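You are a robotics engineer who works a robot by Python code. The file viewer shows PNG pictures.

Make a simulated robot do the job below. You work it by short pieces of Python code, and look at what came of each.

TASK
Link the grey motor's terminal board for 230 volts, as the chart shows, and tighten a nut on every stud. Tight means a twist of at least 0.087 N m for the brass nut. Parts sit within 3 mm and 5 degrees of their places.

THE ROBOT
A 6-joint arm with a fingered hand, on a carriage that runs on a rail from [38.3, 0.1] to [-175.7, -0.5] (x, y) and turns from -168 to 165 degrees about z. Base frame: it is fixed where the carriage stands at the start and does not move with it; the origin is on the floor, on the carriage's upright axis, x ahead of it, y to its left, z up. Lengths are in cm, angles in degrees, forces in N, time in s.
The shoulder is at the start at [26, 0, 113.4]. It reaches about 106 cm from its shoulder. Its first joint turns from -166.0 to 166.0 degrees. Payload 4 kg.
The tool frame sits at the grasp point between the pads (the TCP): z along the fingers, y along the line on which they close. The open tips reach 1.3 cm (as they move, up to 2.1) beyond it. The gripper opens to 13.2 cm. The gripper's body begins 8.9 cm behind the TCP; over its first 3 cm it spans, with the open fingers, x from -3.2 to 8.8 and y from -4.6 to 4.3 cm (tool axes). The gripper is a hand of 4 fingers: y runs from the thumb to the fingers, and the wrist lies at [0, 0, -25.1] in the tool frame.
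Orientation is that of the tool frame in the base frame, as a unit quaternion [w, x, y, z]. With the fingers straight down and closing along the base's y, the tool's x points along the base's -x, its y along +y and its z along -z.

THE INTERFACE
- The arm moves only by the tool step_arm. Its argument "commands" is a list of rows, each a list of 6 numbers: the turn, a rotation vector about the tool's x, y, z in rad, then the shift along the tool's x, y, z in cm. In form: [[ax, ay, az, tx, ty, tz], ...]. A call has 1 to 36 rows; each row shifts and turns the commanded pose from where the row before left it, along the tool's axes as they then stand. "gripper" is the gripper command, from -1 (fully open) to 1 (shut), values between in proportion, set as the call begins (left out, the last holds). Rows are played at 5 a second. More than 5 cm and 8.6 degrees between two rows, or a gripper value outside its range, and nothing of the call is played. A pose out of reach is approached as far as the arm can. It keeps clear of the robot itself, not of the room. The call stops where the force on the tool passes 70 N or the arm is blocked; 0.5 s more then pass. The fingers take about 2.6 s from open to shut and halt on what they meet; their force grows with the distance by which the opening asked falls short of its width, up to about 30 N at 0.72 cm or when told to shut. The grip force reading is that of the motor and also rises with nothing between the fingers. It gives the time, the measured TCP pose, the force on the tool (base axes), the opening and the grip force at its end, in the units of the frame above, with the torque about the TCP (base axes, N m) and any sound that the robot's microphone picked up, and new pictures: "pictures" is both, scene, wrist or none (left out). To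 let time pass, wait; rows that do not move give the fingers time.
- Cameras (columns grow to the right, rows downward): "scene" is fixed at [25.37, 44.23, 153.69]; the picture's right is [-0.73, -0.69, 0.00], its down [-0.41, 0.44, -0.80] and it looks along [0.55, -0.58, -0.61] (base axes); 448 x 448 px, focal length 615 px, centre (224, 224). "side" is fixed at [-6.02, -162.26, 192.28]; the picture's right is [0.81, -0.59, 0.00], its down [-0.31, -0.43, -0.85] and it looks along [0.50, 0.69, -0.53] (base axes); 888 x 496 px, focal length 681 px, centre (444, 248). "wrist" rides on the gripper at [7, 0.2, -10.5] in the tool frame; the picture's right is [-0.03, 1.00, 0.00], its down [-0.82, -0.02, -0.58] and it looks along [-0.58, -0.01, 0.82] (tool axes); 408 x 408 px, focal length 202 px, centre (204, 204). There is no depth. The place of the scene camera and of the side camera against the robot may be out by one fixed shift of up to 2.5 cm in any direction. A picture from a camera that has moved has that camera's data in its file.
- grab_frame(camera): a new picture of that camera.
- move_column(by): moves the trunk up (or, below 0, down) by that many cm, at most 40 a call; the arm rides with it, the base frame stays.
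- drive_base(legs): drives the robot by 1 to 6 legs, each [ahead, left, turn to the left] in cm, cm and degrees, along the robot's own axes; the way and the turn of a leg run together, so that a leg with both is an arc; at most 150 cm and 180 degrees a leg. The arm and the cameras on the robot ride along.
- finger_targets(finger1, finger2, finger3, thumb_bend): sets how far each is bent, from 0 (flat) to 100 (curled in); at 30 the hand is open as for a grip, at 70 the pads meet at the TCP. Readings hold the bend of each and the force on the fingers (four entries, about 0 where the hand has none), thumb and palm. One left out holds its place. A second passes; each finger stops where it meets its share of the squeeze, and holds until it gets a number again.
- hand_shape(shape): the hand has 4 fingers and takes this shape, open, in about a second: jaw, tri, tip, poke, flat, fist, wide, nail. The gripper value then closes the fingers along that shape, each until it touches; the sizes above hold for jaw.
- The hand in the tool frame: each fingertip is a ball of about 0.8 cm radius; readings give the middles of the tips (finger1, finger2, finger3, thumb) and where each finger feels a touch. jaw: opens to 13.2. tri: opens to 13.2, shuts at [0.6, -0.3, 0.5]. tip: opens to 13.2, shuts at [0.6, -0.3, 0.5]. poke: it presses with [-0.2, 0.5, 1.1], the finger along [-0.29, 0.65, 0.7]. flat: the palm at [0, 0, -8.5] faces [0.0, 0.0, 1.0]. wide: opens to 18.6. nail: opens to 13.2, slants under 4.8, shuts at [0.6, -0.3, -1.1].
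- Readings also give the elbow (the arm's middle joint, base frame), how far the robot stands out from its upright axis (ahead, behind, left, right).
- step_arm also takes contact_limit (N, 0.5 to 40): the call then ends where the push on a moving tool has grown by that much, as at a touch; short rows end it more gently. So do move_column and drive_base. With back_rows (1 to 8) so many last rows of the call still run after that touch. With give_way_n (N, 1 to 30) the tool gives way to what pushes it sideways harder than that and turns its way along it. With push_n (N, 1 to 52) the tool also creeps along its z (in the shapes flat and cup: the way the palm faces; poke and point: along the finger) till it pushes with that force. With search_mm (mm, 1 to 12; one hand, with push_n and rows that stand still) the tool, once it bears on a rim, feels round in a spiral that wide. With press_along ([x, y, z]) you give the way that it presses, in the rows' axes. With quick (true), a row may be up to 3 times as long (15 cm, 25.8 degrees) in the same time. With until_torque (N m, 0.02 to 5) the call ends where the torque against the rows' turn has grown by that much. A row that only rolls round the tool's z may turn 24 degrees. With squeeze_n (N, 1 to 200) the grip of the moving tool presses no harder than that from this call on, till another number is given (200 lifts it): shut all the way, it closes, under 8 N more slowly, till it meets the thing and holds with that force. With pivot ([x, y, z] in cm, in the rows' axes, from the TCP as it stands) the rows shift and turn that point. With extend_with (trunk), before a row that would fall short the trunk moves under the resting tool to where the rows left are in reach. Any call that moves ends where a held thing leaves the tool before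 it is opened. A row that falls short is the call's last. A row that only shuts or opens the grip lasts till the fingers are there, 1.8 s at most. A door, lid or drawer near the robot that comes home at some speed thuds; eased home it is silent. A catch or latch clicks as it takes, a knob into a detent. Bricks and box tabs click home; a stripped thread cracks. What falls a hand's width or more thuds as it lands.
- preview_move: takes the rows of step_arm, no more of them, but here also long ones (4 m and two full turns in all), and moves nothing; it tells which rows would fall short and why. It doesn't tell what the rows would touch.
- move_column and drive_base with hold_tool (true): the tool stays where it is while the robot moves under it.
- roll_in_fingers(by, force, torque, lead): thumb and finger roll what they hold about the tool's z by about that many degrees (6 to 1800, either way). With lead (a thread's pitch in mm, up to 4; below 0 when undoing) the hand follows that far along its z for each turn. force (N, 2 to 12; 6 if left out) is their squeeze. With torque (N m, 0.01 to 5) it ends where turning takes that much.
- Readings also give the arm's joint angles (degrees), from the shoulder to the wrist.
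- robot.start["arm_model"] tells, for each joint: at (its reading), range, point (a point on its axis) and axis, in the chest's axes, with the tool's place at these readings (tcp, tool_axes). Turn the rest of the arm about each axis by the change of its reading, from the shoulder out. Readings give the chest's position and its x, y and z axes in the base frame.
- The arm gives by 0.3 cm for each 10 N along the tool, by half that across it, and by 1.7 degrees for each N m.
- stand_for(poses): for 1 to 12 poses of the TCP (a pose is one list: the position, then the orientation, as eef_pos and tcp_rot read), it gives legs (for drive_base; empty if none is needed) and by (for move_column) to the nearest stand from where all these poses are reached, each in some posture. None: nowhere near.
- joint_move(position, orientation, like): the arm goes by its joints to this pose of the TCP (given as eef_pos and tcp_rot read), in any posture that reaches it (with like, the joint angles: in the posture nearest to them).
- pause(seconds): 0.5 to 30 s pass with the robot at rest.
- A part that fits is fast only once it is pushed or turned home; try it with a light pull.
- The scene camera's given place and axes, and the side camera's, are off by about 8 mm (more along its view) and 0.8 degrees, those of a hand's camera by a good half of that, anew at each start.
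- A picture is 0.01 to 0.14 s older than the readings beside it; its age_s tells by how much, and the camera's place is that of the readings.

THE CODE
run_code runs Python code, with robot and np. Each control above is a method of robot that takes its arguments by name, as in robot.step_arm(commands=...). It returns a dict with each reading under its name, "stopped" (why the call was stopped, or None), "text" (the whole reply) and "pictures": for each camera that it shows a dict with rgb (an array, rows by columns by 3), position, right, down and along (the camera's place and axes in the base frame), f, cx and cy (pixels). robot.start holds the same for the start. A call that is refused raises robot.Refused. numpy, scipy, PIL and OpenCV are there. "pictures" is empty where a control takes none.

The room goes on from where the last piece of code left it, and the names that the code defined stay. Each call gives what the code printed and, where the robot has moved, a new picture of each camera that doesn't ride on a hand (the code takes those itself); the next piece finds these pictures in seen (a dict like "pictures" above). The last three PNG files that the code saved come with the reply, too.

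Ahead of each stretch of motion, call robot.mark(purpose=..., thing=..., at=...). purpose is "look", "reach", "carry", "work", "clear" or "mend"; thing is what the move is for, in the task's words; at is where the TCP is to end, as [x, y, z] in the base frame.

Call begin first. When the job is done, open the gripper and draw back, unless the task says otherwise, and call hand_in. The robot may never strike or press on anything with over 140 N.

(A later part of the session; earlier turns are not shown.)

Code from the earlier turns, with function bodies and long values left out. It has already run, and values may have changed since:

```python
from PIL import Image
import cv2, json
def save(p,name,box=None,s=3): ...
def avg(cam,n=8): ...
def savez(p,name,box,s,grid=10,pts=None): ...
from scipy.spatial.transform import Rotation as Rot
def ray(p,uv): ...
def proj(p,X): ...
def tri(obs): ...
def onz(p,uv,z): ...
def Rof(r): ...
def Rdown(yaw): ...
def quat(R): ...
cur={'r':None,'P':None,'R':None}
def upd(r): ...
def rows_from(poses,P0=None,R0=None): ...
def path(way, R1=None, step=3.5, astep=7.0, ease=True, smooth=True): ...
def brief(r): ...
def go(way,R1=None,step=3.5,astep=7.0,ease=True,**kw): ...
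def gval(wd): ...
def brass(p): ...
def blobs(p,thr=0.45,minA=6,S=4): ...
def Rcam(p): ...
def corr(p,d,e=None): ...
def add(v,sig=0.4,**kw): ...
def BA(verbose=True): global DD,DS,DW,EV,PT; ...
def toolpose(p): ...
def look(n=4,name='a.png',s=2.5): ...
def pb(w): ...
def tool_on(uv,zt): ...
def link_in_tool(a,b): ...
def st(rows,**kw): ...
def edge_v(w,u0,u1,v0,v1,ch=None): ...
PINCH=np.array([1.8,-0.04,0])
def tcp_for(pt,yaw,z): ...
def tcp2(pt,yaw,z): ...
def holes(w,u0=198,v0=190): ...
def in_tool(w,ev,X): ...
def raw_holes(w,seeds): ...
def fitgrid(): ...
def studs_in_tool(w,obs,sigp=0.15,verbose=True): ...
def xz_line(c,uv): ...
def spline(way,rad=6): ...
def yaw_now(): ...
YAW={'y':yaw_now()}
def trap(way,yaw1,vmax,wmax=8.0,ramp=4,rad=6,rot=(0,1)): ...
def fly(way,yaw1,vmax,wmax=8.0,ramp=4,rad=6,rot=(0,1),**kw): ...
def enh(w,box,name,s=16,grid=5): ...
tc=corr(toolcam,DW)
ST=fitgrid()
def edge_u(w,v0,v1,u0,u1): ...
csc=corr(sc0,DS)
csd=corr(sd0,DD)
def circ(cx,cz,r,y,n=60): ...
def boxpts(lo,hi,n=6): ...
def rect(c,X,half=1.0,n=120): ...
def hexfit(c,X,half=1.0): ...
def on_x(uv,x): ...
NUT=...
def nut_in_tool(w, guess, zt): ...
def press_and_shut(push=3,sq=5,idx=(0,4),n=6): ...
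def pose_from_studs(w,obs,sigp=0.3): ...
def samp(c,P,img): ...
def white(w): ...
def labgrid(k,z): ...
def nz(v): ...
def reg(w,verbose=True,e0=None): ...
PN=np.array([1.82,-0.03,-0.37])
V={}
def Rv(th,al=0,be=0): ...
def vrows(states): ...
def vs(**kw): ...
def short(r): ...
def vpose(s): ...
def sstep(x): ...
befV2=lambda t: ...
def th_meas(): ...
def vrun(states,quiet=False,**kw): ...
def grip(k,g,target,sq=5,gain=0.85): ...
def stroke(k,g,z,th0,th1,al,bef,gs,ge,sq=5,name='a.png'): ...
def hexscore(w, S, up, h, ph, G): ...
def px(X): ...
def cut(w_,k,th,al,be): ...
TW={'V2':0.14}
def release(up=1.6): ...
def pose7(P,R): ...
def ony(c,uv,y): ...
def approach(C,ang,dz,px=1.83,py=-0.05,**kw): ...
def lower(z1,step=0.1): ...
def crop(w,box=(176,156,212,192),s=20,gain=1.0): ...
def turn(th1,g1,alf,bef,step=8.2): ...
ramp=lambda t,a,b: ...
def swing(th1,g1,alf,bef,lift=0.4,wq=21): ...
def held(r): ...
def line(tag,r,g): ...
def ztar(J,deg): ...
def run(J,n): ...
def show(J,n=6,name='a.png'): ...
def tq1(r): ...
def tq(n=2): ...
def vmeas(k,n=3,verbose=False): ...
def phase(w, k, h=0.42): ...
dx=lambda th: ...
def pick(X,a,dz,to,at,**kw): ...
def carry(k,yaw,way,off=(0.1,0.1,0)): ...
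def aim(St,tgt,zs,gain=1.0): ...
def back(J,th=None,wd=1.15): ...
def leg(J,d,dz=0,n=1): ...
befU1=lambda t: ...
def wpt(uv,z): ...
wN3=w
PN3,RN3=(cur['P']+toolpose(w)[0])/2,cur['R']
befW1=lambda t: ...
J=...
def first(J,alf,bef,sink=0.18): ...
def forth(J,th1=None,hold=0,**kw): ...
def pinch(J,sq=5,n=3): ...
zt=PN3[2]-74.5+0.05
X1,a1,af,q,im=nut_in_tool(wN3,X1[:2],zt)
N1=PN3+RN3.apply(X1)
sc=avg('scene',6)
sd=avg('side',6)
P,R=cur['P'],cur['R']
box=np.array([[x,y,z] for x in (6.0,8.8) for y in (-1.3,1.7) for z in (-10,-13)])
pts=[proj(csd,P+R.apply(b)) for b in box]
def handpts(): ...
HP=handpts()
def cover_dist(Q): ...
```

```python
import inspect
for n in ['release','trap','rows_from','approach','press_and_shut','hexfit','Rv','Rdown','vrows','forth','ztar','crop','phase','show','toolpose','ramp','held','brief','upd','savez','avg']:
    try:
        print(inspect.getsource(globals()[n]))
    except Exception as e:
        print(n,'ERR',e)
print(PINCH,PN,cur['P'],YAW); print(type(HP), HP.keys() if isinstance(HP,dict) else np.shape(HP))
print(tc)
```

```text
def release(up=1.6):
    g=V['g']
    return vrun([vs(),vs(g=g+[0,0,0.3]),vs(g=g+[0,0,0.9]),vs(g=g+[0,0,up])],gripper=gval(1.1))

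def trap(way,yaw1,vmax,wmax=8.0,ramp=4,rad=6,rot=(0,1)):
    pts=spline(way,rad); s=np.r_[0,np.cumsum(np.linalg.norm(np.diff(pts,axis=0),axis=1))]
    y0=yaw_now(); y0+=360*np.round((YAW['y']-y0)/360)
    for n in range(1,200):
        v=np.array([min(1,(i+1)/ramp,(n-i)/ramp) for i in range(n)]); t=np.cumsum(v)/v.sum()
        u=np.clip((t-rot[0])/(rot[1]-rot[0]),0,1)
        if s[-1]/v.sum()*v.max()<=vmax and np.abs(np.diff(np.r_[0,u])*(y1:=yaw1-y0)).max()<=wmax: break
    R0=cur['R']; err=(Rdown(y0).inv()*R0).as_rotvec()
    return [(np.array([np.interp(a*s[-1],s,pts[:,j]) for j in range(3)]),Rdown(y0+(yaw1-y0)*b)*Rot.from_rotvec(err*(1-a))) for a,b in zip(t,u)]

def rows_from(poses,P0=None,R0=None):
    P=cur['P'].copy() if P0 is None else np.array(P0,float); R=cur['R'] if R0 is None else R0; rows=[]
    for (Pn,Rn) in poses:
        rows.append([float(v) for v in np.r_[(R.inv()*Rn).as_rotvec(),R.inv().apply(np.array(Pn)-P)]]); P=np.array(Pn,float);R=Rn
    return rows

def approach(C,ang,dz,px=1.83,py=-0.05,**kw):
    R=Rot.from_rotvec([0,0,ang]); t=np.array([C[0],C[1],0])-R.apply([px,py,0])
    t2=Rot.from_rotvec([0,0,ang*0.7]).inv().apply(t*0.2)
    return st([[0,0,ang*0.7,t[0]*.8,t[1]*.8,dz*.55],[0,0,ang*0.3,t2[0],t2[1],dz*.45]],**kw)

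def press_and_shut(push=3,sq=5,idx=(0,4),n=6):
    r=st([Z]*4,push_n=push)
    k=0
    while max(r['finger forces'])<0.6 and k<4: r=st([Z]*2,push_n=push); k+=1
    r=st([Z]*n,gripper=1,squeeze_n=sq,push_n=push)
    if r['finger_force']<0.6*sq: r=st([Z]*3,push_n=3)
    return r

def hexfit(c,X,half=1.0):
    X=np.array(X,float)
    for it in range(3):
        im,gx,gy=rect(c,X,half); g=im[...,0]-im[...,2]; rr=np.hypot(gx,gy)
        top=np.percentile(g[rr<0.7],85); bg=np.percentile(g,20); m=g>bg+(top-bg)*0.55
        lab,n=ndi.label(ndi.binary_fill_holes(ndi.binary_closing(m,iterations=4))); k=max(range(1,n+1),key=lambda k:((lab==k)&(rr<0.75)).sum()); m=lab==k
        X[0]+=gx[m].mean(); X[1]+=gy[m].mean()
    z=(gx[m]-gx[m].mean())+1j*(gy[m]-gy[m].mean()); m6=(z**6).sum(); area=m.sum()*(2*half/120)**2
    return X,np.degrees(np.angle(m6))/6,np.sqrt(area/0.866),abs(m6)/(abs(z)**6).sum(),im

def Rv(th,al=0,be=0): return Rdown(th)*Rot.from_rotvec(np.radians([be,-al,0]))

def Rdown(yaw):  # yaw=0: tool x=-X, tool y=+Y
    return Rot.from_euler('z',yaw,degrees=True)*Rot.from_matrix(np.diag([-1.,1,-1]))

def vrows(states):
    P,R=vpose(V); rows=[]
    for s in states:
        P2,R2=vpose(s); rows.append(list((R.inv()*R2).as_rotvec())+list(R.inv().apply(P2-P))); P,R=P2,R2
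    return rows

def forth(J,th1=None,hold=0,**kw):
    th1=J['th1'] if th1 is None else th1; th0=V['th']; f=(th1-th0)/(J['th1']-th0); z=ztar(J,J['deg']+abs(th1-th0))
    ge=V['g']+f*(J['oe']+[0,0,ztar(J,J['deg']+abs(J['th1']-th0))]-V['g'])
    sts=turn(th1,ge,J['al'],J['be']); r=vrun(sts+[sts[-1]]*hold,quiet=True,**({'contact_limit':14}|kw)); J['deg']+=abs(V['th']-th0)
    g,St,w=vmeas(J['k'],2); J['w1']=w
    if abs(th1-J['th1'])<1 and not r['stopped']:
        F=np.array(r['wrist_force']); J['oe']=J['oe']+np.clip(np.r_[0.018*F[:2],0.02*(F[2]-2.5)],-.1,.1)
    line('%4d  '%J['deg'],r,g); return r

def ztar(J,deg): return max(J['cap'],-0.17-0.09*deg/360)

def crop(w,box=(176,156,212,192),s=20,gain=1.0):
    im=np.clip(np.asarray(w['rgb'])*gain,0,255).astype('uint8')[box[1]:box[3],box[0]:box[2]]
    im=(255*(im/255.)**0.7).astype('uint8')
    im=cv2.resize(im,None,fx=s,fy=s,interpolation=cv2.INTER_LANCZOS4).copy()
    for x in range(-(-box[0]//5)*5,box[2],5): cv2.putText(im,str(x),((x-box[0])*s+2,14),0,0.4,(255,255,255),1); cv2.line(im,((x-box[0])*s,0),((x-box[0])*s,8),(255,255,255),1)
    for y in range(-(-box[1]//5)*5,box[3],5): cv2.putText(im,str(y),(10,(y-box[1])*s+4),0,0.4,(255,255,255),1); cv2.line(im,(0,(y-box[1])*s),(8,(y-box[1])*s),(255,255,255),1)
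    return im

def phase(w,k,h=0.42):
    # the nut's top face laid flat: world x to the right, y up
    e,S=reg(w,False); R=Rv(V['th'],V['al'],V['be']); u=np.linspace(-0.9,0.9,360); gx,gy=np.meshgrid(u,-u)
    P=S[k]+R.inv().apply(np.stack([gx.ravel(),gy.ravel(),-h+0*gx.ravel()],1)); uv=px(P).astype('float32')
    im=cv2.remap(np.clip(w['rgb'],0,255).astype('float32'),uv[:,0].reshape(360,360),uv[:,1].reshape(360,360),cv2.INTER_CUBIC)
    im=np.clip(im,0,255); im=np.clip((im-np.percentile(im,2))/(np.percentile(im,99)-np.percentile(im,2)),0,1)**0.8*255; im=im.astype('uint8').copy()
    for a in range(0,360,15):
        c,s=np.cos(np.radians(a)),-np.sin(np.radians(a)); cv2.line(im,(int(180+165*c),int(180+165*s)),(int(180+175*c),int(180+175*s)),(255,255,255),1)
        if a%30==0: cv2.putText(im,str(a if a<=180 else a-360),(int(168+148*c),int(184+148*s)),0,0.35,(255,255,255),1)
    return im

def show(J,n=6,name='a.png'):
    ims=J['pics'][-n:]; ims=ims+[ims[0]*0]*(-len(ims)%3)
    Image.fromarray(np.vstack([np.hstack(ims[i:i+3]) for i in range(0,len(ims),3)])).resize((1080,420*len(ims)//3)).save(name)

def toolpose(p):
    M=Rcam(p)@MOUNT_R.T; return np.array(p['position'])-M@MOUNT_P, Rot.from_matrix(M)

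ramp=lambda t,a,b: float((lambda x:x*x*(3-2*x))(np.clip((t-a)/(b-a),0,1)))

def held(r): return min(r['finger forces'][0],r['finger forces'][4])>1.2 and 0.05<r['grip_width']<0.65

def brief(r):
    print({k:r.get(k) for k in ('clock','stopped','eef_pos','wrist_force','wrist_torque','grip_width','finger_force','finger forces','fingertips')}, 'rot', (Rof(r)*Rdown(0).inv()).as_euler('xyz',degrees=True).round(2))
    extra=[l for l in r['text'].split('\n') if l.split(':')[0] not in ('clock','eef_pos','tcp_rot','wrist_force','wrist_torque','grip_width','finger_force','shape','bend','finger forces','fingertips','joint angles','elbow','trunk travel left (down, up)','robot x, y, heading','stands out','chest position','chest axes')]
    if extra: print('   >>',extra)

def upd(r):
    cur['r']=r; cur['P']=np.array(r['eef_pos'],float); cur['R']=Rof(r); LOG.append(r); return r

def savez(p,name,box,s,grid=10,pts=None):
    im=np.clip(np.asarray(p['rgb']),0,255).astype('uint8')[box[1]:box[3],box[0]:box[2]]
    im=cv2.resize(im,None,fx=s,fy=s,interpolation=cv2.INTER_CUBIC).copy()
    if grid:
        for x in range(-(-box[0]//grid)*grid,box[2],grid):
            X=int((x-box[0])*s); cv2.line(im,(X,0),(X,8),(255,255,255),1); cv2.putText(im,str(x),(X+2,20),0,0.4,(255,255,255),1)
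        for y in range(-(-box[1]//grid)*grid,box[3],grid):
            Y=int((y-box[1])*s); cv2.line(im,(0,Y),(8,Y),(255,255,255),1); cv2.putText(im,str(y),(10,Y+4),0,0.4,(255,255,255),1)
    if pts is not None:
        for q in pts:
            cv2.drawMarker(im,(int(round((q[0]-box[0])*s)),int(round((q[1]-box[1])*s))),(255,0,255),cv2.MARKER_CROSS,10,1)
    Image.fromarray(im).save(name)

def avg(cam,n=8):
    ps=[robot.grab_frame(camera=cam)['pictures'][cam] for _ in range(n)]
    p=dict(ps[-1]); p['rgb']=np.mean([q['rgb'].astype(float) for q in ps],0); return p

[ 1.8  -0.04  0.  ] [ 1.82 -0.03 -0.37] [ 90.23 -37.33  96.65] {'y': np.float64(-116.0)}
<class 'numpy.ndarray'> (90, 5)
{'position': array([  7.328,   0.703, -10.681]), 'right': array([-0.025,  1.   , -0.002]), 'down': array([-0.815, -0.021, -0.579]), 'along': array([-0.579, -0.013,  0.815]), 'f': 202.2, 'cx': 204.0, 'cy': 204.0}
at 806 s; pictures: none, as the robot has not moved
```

```python
print(HP[::4].round(2))
sc=avg('scene',6); savez(sc,'a.png',(0,0,448,448),2,grid=20)
sd=avg('side',6); savez(sd,'b.png',(300,100,700,400),2.5,grid=20)
```

```text
[[  1.8    1.55  -1.1    0.8    0.  ]
 [  1.8    3.11  -1.74   0.92   0.  ]
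 [  1.8    4.14  -3.02   1.03   0.  ]
 [  1.8    5.1   -4.7    1.15   0.  ]
 [  1.8    3.66  -8.54   1.31   0.  ]
 [  1.8   -2.33  -1.42   0.86   0.  ]
 [  1.8   -3.5   -1.9    0.95   0.  ]
 [  1.8   -4.78  -4.14   1.11   0.  ]
 [  1.8   -4.38  -6.62   1.23   0.  ]
 [ -1.8    1.55  -1.1    0.8    0.  ]
 [ -1.8    3.11  -1.74   0.92   0.  ]
 [ -1.8    4.14  -3.02   1.03   0.  ]
 [ -1.8    5.1   -4.7    1.15   0.  ]
 [ -1.8    3.66  -8.54   1.31   0.  ]
 [ -1.8   -2.33  -1.42   0.86   0.  ]
 [ -1.8   -3.5   -1.9    0.95   0.  ]
 [ -1.8   -4.78  -4.14   1.11   0.  ]
 [ -1.8   -4.38  -6.62   1.23   0.  ]
 [ -2.2   -3.4  -10.     1.3    1.  ]
 [  2.2   -3.4  -10.     1.3    1.  ]
 [  6.    -1.3  -10.     0.     2.  ]
 [  8.8   -1.3  -10.     0.     2.  ]
 [ -5.3   -2.   -12.     0.     3.  ]]
at 806 s; pictures: a.png, b.png
```

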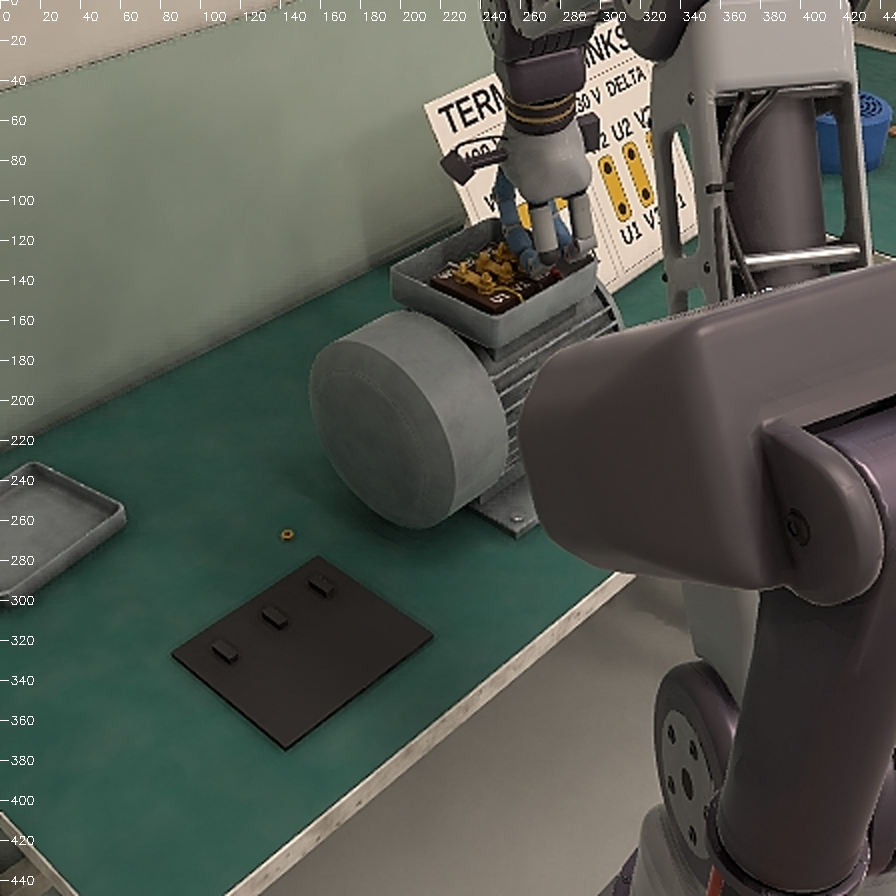

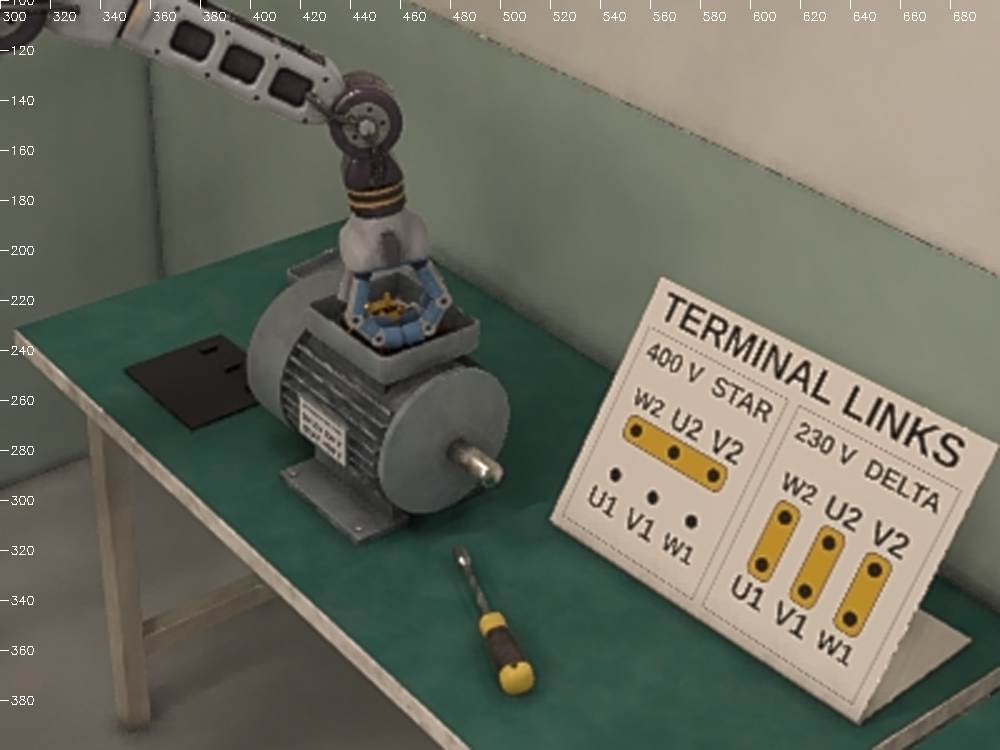

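```python
def clr(T,R):
    Q=T+R.apply(HP[:,:3]); d=cover_dist(Q)-HP[:,3]
    return [round(float(d[HP[:,4]==k].min()),1) for k in range(4)]
for yaw in list(range(-150,55,10)):
    T=tcp_for(NUT['N1'],yaw,73.7); print(yaw,T.round(1),clr(T,Rdown(yaw)))
print(HP[HP[:,4]>0].round(1))
```

```text
-150 [ 96.5 -11.2  73.7] [-1.2, -0.5, 7.0, 0.4]
-140 [ 96.7 -11.4  73.7] [-1.1, -0.7, 7.7, -0.4]
-130 [ 96.9 -11.6  73.7] [-0.8, -0.8, 8.3, -1.0]
-120 [ 97.1 -11.8  73.7] [-0.5, -0.7, 8.8, -1.4]
-110 [ 97.4 -11.9  73.7] [-0.0, -0.4, 9.2, -1.6]
-100 [ 97.7 -12.   73.7] [0.7, 0.4, 9.6, -1.6]
-90 [ 98.1 -12.   73.7] [0.8, 0.5, 10.0, -1.3]
-80 [ 98.4 -12.   73.7] [0.2, -0.1, 9.7, -1.6]
-70 [ 98.7 -11.9  73.7] [-0.5, -0.4, 9.3, -1.6]
-60 [ 98.9 -11.8  73.7] [-1.0, -0.7, 8.8, -0.9]
-50 [ 99.2 -11.6  73.7] [-1.2, -0.8, 8.2, 0.2]
-40 [ 99.4 -11.4  73.7] [-1.1, -0.7, 7.5, 1.3]
-30 [ 99.6 -11.1  73.7] [-0.6, -0.4, 6.8, 2.6]
-20 [ 99.7 -10.8  73.7] [-0.1, 0.4, 6.0, 3.9]
-10 [ 99.8 -10.5  73.7] [-0.1, 1.2, 5.2, 5.1]
0 [ 99.8 -10.2  73.7] [0.1, 1.1, 4.5, 6.4]
10 [99.8 -9.9 73.7] [0.4, 1.1, 3.3, 7.5]
20 [99.7 -9.6 73.7] [0.9, 1.2, 2.2, 8.5]
30 [99.5 -9.3 73.7] [1.4, 1.4, 1.2, 9.4]
40 [99.4 -9.1 73.7] [1.9, 1.7, 0.3, 10.2]
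50 [99.1 -8.8 73.7] [2.5, 2.1, -0.4, 10.9]
[[ -2.2  -3.4 -10.    1.3   1. ]
 [ -2.2  -3.4 -13.    1.3   1. ]
 [ -2.2   3.4 -10.    1.3   1. ]
 [ -2.2   3.4 -13.    1.3   1. ]
 [  2.2  -3.4 -10.    1.3   1. ]
 [  2.2  -3.4 -13.    1.3   1. ]
 [  2.2   3.4 -10.    1.3   1. ]
 [  2.2   3.4 -13.    1.3   1. ]
 [  6.   -1.3 -10.    0.    2. ]
 [  6.   -1.3 -13.    0.    2. ]
 [  6.    1.7 -10.    0.    2. ]
 [  6.    1.7 -13.    0.    2. ]
 [  8.8  -1.3 -10.    0.    2. ]
 [  8.8  -1.3 -13.    0.    2. ]
 [  8.8   1.7 -10.    0.    2. ]
 [  8.8   1.7 -13.    0.    2. ]
 [ -5.3  -2.  -12.    0.    3. ]
 [ -5.3   2.  -12.    0.    3. ]]
at 806 s; pictures: none, as the robot has not moved
```

```python
robot.mark(purpose='clear',thing='brass nut on stud W1',at=[90.2,-37.3,98.3])
r=release()
yaw=35
T=tcp_for(NUT['N1'],yaw,76.2)+[0,1.3,0]
P=cur['P']
way=[P+[0.3,0.6,5.5],[98.6,-5.0,103.0],T+[0,0.6,9],T]
poses=trap(way,yaw,4.0,8.0,4,6,(0.04,0.8))
c=np.array([clr(p,R) for p,R in poses]); print(len(poses),'min clearance',c.min(0),c.argmin(0))
rows=rows_from(poses); pv=robot.preview_move(commands=rows[:36]); print(pv['text'][:600])
ok=c.min()>1.5 and 'short' not in pv['text'].lower().replace('none falls short','').replace('no row falls short','')
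print(ok,T)
```

```text
t 808.1 yaw -116.6 w 1.0 ff [0.1, 0.0, 0.1, 0.0] F [0.3, -0.1, 0.1] T [-0.02, -0.04, 0.01] touch None  
28 min clearance [ 2.2  2.8  2.  11.1] [24 26 26 27]
every row is in reach
fingertips at the last pose, as now bent (base frame): [[97.1, -7.8, 77.3], [100.1, -5.8, 77.3], [101.6, -7.9, 77.3], [98.7, -10.1, 77.3]]
True [99.462 -7.875 76.2  ]
at 808 s; pictures: scene, side
```

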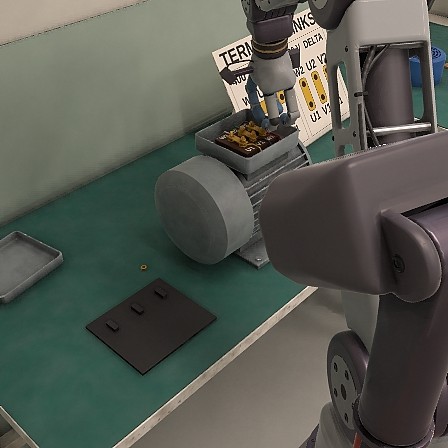

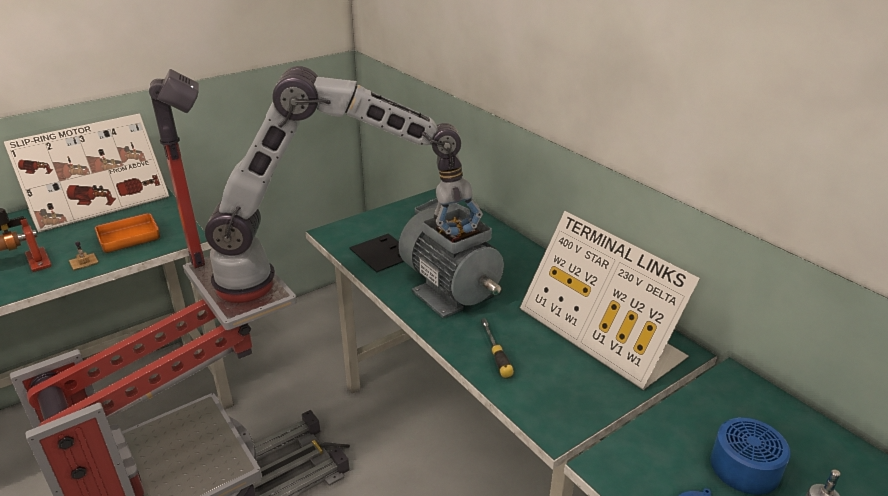

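```python
robot.mark(purpose='reach',thing='last brass nut on the bench',at=[float(v) for v in tcp_for(NUT['N1'],yaw,73.8)])
r=fly(way,yaw,4.0,rot=(0.04,0.8),gripper=gval(1.5))
print(r['joint angles'])
w=look(6,'a.png',2)
X,a,af,q,im=nut_in_tool(w,cur['R'].inv().apply([NUT['N1'][0]-cur['P'][0],NUT['N1'][1]-cur['P'][1],0])[:2],cur['P'][2]-74.5+0.05)
print(X,a,af,q,'world',cur['P']+cur['R'].apply(X),'phase',yaw-a)
Image.fromarray(cv2.resize(np.clip(im*1.5,0,255).astype('uint8'),(600,600),interpolation=cv2.INTER_CUBIC)).save('b.png')
```

```text
rows 28
{'clock': 814.1, 'stopped': None, 'eef_pos': [99.34, -7.92, 76.24], 'wrist_force': [0.4, 1.0, 0.5], 'wrist_torque': [-0.02, 0.04, -0.03], 'grip_width': 1.37, 'finger_force': 0.0, 'finger forces': [0.0, 0.0, 0.1, 0.0, 0.1, 0.1], 'fingertips': [[1.85, 1.6, -1.13], [-1.76, 1.56, -1.1], [-1.77, -1.54, -1.09], [1.82, -1.6, -1.18]]} rot [-0.11  0.03 35.17]
   >> ["joints allow a turn about the tool's z of: [300.0, -40.0]"]
[7.8, 41.5, 0.0, 98.6, -0.1, 39.9, -132.8]
cam-derived TCP [99.313 -7.923 76.173] [-0.05 -0.02 34.91]
[ 2.228 -1.169  1.79 ] -8.16739790435149 1.0765241684921445 0.14399161180730763 world [ 98.193 -10.163  74.454] phase 43.16739790435149
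at 814 s; pictures: scene, side, a.png, b.png
```

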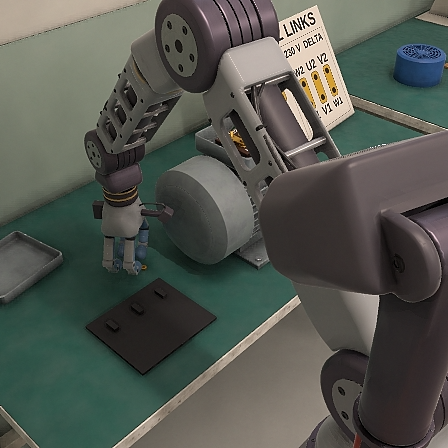

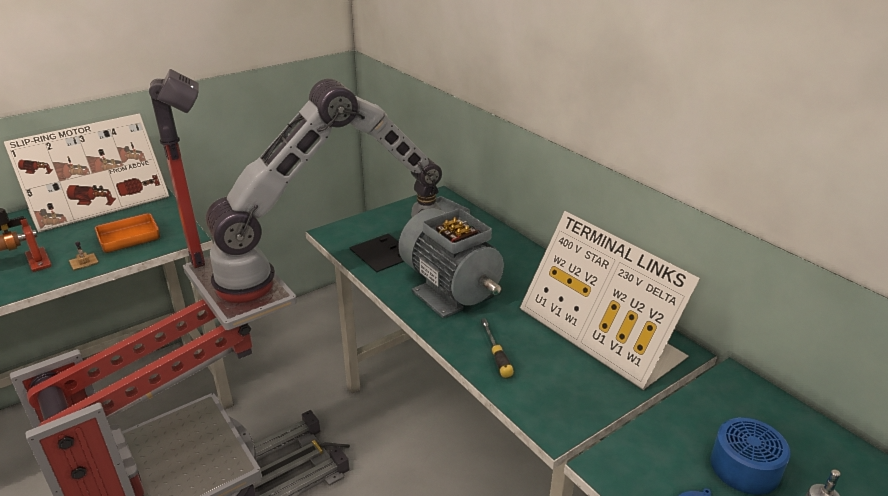

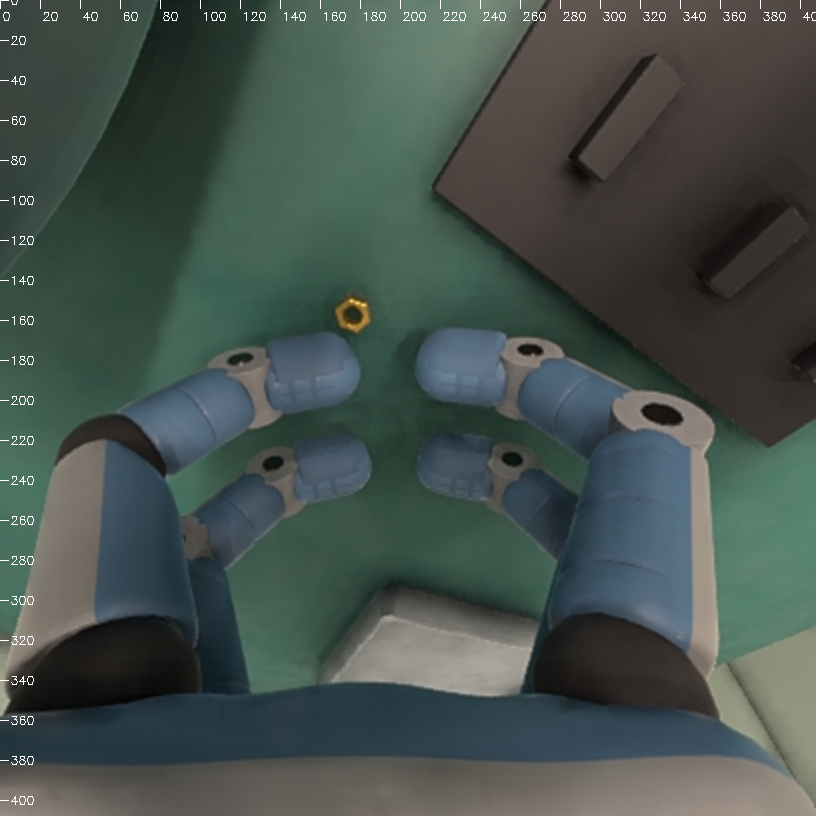

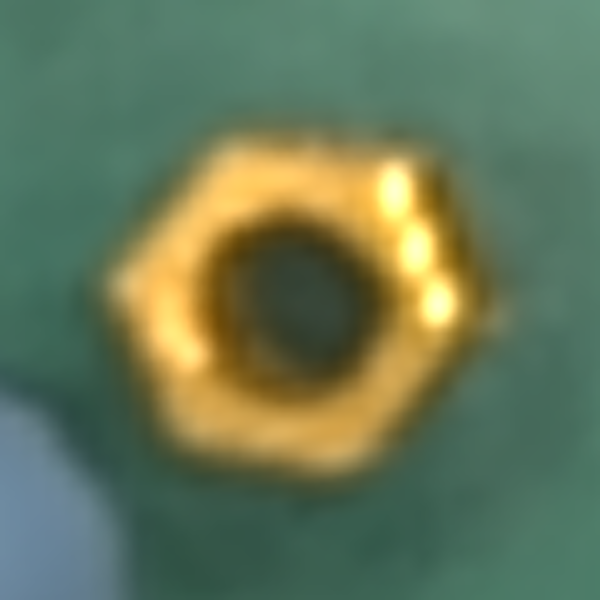

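```python
P,R=cur['P'],cur['R']
t=np.radians(np.arange(0,360,6))
pts=np.vstack([np.stack([92.2+rr*np.cos(t),yy+0*t,85+rr*np.sin(t)],1) for rr,yy in ((7.4,-16),(9.5,-17.6))])
Q=R.inv().apply(pts-P); dep=(Q-tc['position'])@tc['along']; uv=px(Q[dep>0.5]); uv=uv[(uv>-5).all(1)&(uv<408).all(1)]
ww=dict(w); ww['rgb']=255*(w['rgb']/255)**0.6
savez(ww,'a.png',(0,0,204,240),4,grid=20,pts=uv)
Nw=P+R.apply(X)
for y_ in (35,37,39,41): print(y_,clr(tcp_for(Nw,y_,73.7),Rdown(y_)))
s=seen['scene']; savez(avg('scene',6),'b.png',(80,150,260,300),5,grid=20)
```

```text
35 [1.8, 1.6, 0.8, 10.0]
37 [1.9, 1.6, 0.6, 10.1]
39 [2.0, 1.7, 0.5, 10.3]
41 [2.1, 1.8, 0.3, 10.4]
at 814 s; pictures: a.png, b.png
```

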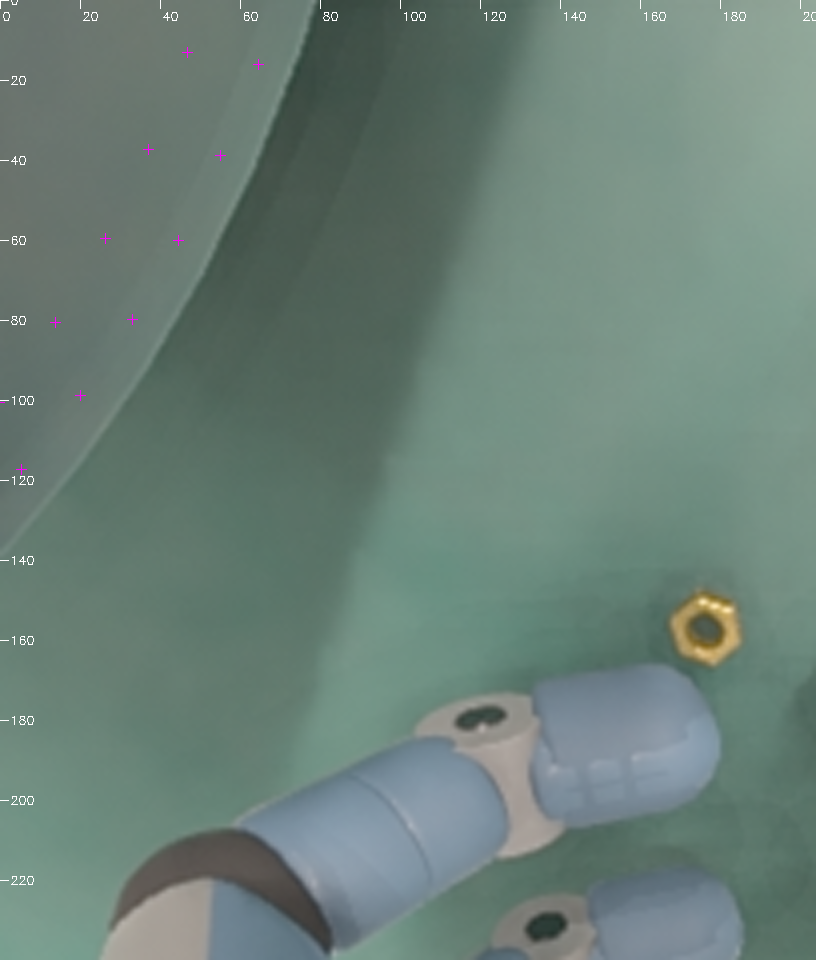

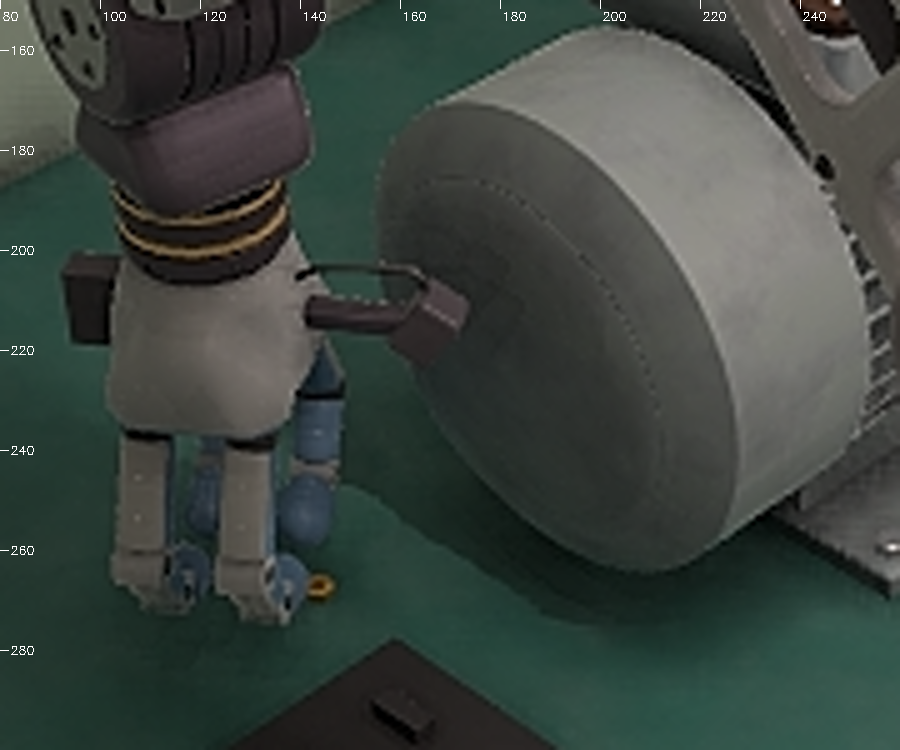

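```python
E=np.array([[78,0],[64.5,40],[45,80],[17.5,120],[0,138]])
d=np.stack([tc['along']+(e[0]-204)/tc['f']*tc['right']+(e[1]-204)/tc['f']*tc['down'] for e in E]); d=R.apply(d); C=P+R.apply(tc['position'])
print('cam',C)
for y0 in (-17.6,-17.3,-17.0,-16.7):
    q=C+d*((y0-C[1])/d[:,1])[:,None]; print(y0,np.hypot(q[:,0]-92.2,q[:,2]-85).round(2),q[:,[0,2]].round(1).tolist())
g=w['rgb'].mean(2)[:150,:100]; g=np.clip((g-np.percentile(g,30))/(np.percentile(g,99)-np.percentile(g,30)),0,1)*255
savez(dict(rgb=np.stack([g]*3,2)),'a.png',(0,0,100,150),6,grid=10)
```

```text
cam [ 92.938 -11.546  86.925]
-17.6 [11.24 11.31 11.26 11.13 10.94] [[94.3, 74.0], [96.0, 74.4], [97.9, 75.3], [99.7, 76.8], [100.4, 77.8]]
-17.3 [10.6  10.67 10.64 10.53 10.36] [[94.2, 74.6], [95.9, 75.0], [97.7, 75.9], [99.4, 77.3], [100.0, 78.2]]
-17.0 [ 9.95 10.03 10.02  9.93  9.78] [[94.1, 75.2], [95.7, 75.6], [97.4, 76.5], [99.1, 77.8], [99.7, 78.7]]
-16.7 [9.31 9.4  9.4  9.34 9.21] [[94.1, 75.9], [95.6, 76.2], [97.2, 77.0], [98.7, 78.3], [99.3, 79.1]]
at 814 s; pictures: a.png
```

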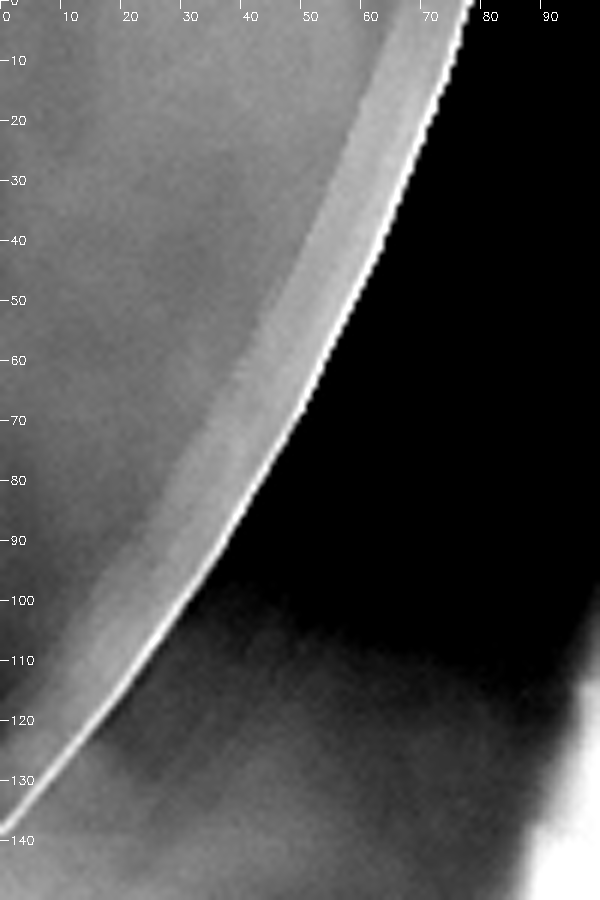

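```python
ang=np.radians(-3.0); dz=cur['P'][2]-73.88
Rz=Rot.from_rotvec([0,0,ang]); t=np.array([X[0],X[1],0])-Rz.apply([1.83,-0.05,0])
P,R=cur['P'].copy(),cur['R']
poses=[(P+R.apply([t[0]*f,t[1]*f,dz*h]),R*Rot.from_rotvec([0,0,ang*f])) for f,h in ((0.35,0.15),(0.75,0.38),(1.0,0.68),(1.0,1.0))]
r=st(rows_from(poses),contact_limit=5)
w=avg('wrist',4); Image.fromarray(crop(w,(165,145,225,205),12,gain=1.2)).save('b.png')
print(r['stopped'],r['wrist_force'])
X2,a2,af,q,im=nut_in_tool(w,[1.8,0],cur['P'][2]-74.5+0.05); print(X2,a2,af,q)
```

```text
{'clock': 815.6, 'stopped': None, 'eef_pos': [99.63, -9.02, 73.8], 'wrist_force': [-0.3, 0.1, 0.6], 'wrist_torque': [-0.01, 0.0, -0.03], 'grip_width': 1.37, 'finger_force': 0.0, 'finger forces': [0.0, 0.1, 0.1, 0.1, 0.1, 0.0], 'fingertips': [[1.85, 1.6, -1.13], [-1.76, 1.56, -1.1], [-1.77, -1.54, -1.09], [1.82, -1.6, -1.18]]} rot [ 0.    0.   37.81]
   >> ["joints allow a turn about the tool's z of: [310.0, -30.0]"]
None [-0.3, 0.1, 0.6]
[ 1.955 -0.052 -0.65 ] -5.929269667803806 1.0759280864040885 0.12798415892940104
at 816 s; pictures: scene, side, b.png
```

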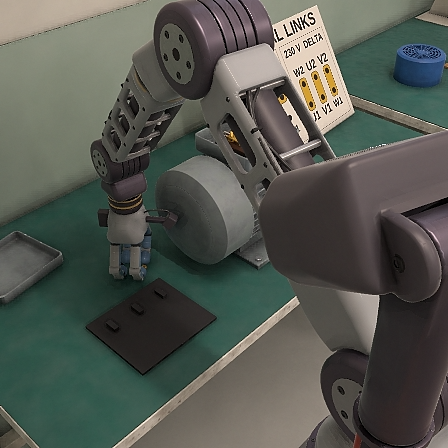

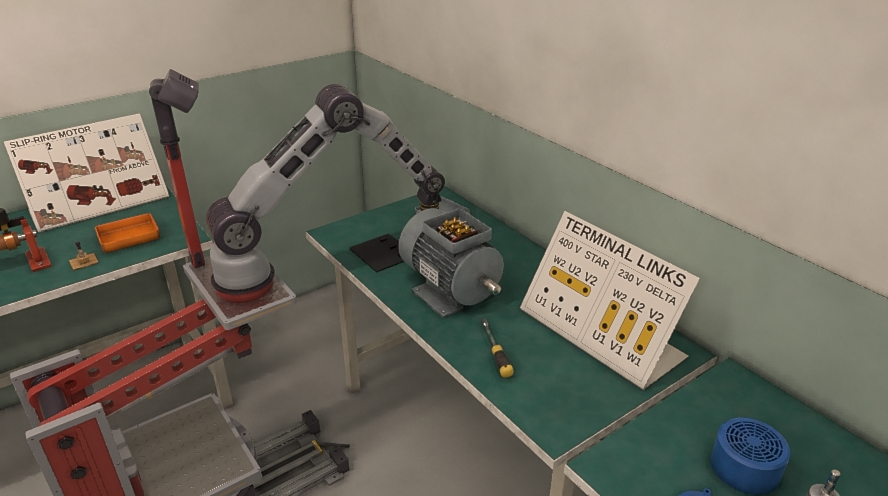

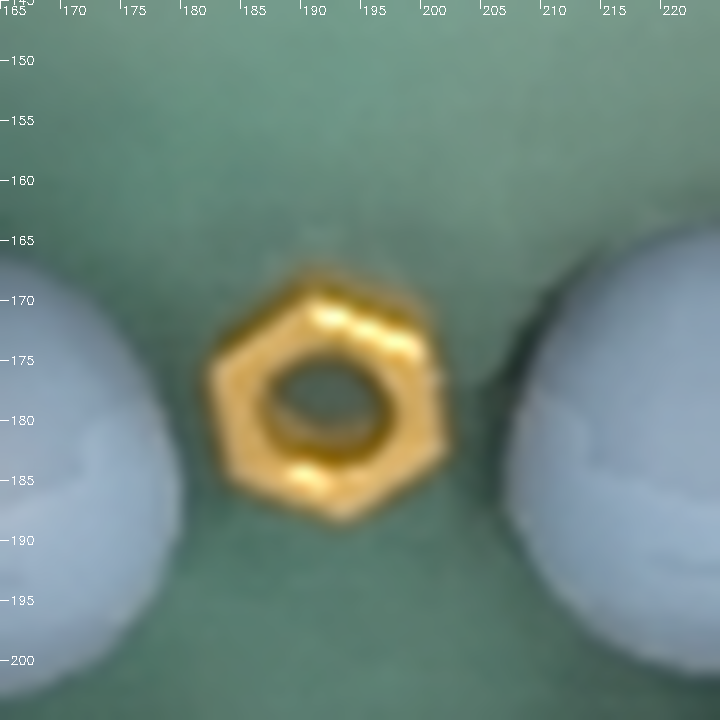

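```python
r=press_and_shut()
if min(r['finger forces'][0],r['finger forces'][4])>2 and r['grip_width']>0.15:
    robot.mark(purpose='carry',thing='brass nut to stud W2',at=[float(v) for v in tcp_for(ST['W2'],-20,97.0)])
    P,R=cur['P'].copy(),cur['R']
    r=st(rows_from([(P+[0,y,z],R) for y,z in ((0,0.5),(0.1,1.25),(0.3,2.0),(0.6,2.75))]))
w=avg('wrist',4); Image.fromarray(crop(w,gain=1.2)).save('a.png')
```

```text
{'clock': 816.8, 'stopped': None, 'eef_pos': [99.7, -8.99, 73.64], 'wrist_force': [-0.3, 0.2, 3.5], 'wrist_torque': [-0.05, 0.03, 0.02], 'grip_width': 1.57, 'finger_force': 0.0, 'finger forces': [1.2, 0.5, 0.5, 0.0, 0.5, 0.0], 'fingertips': [[1.85, 1.6, -1.13], [-1.76, 1.56, -1.1], [-1.77, -1.54, -1.09], [1.81, -1.48, -1.15]]} rot [-0.11  0.04 37.81]
   >> ['mean force: [-0.18, -0.33, 1.48]', 'touch: [[1.79, 1.66, -0.26], [-1.75, 1.57, -0.21], [-1.84, -1.47, -0.25], [1.83, -1.54, -0.34]]', "joints allow a turn about the tool's z of: [310.0, -30.0]"]
{'clock': 818.2, 'stopped': None, 'eef_pos': [99.69, -8.97, 73.6], 'wrist_force': [-0.2, 0.7, 3.2], 'wrist_torque': [-0.03, 0.03, 0.02], 'grip_width': 0.39, 'finger_force': 5.1, 'finger forces': [4.2, 0.1, 0.0, 0.1, 4.5, 0.0], 'fingertips': [[1.78, 0.99, -1.16], [-1.75, 0.57, -1.23], [-1.77, -0.59, -1.28], [1.89, -1.09, -1.24]]} rot [-0.07  0.15 37.81]
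   >> ['mean force: [-0.47, 0.24, 2.92]', 'touch: [[1.87, 0.49, -0.78], -, -, [1.93, -0.62, -0.87]]', "joints allow a turn about the tool's z of: [310.0, -30.0]"]
{'clock': 819.5, 'stopped': None, 'eef_pos': [99.71, -8.44, 76.42], 'wrist_force': [0.0, 0.1, -0.2], 'wrist_torque': [0.01, -0.04, -0.01], 'grip_width': 0.31, 'finger_force': 4.9, 'finger forces': [3.0, 0.0, 0.1, 0.1, 3.1, 0.0], 'fingertips': [[1.79, 1.0, -1.06], [-1.75, 0.57, -1.23], [-1.77, -0.59, -1.28], [1.89, -1.14, -1.04]]} rot [-0.11  0.04 37.81]
   >> ['touch: [[1.97, 0.45, -0.43], -, -, [2.05, -0.52, -0.51]]', "joints allow a turn about the tool's z of: [310.0, -30.0]"]
at 819 s; pictures: scene, side, a.png
```

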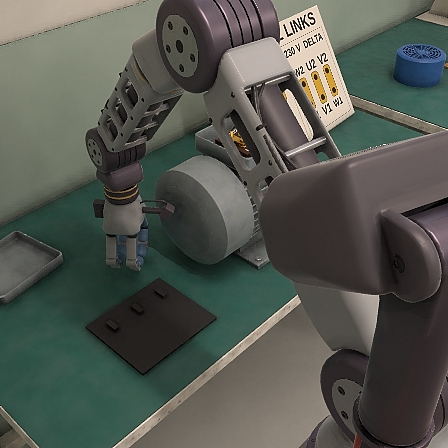

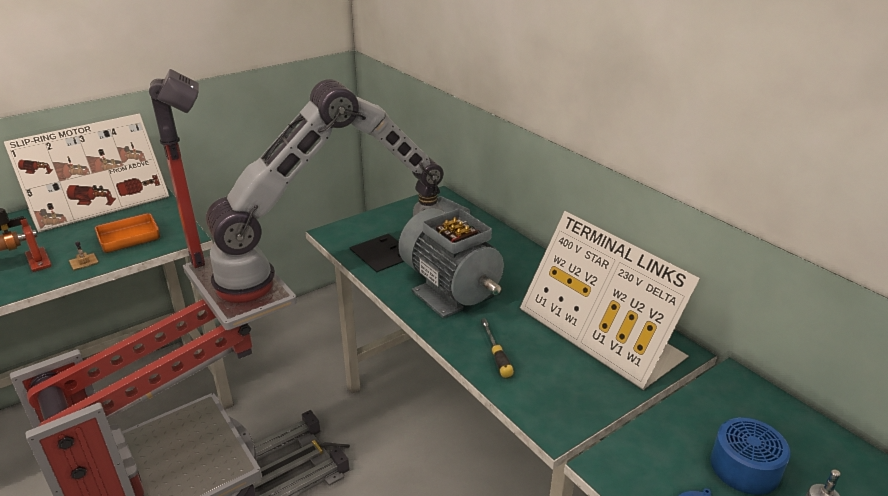

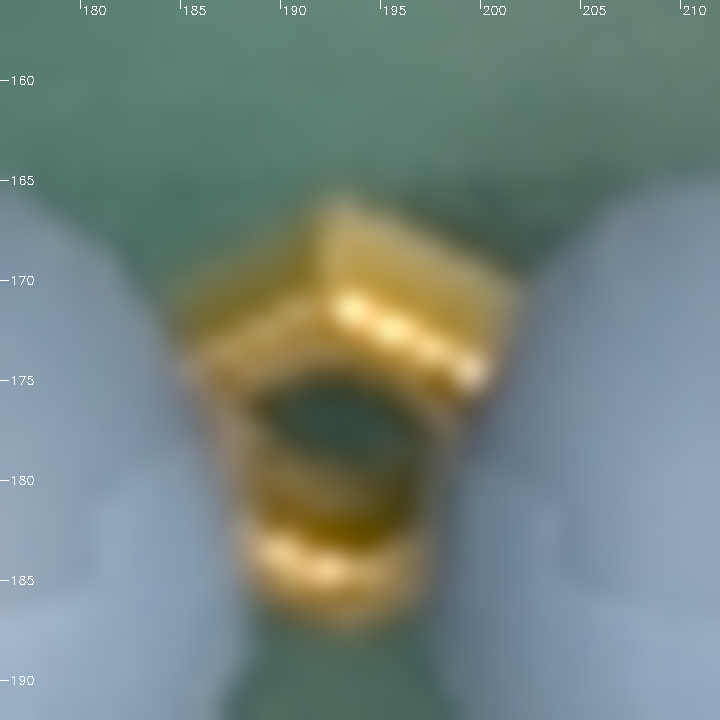

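```python
k='W2'; yaw=-20
T=tcp_for(ST[k],yaw,99.0)+[0.1,0.1,0]; P=cur['P']
way=[P+[0,1.6,7],[98.6,-7.5,101.5],T+[0.2,3.0,2.8],T]
poses=trap(way,yaw,1.55,8.0,4,6,(0.1,0.8))
c=np.array([clr(p,R) for p,R in poses]); print(len(poses),'min clearance',c.min(0),c.argmin(0))
print(np.array([p for p,R in poses])[::3].round(1).tolist())
if c.min()>1.0:
    r=fly(way,yaw,1.55,rot=(0.1,0.8))
    V.update(th=yaw,al=0,be=0,g=np.zeros(3))
    g,St,w=vmeas(k,4,True); print('g',g.round(2),'stud in tool',St.round(2))
    Image.fromarray(crop(w,(172,150,216,194),16)).save('a.png'); savez(w,'b.png',(100,60,320,280),4,grid=20)
```

```text
34 min clearance [ 2.2  2.4  1.2 11.1] [0 0 0 0]
[[99.7, -8.4, 76.8], [99.7, -7.7, 80.1], [99.6, -7.1, 84.7], [99.4, -7.1, 89.2], [99.1, -7.2, 93.8], [98.7, -7.8, 98.2], [98.1, -11.0, 101.2], [97.4, -15.4, 101.6], [96.7, -20.0, 101.7], [96.1, -24.5, 101.7], [95.6, -28.7, 100.4], [95.4, -30.6, 99.0]]
rows 34
{'clock': 826.6, 'stopped': None, 'eef_pos': [95.4, -30.59, 98.79], 'wrist_force': [0.2, 0.8, 0.1], 'wrist_torque': [0.02, -0.01, -0.01], 'grip_width': 0.31, 'finger_force': 5.1, 'finger forces': [3.2, 0.0, 0.0, 0.0, 3.3, 0.0], 'fingertips': [[1.79, 1.0, -1.06], [-1.75, 0.57, -1.23], [-1.77, -0.59, -1.28], [1.89, -1.14, -1.04]]} rot [ -0.06   0.34 -19.81]
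   >> ['touch: [[2.01, 0.47, -0.43], -, -, [2.01, -0.54, -0.53]]', "joints allow a turn about the tool's z of: [270.0, -70.0]"]
reg e [-0.179 -0.042  0.262 -0.025  0.006 -0.055] {'U1': 1.0, 'V1': 1.0, 'W1': 0.99, 'W2': 0.02, 'U2': 0.26, 'V2': -0.06} used ['U1', 'V1', 'W1']
g [-0.11  0.15  1.97] stud in tool [ 1.59 -0.13  1.6 ]
at 827 s; pictures: scene, side, a.png, b.png
```

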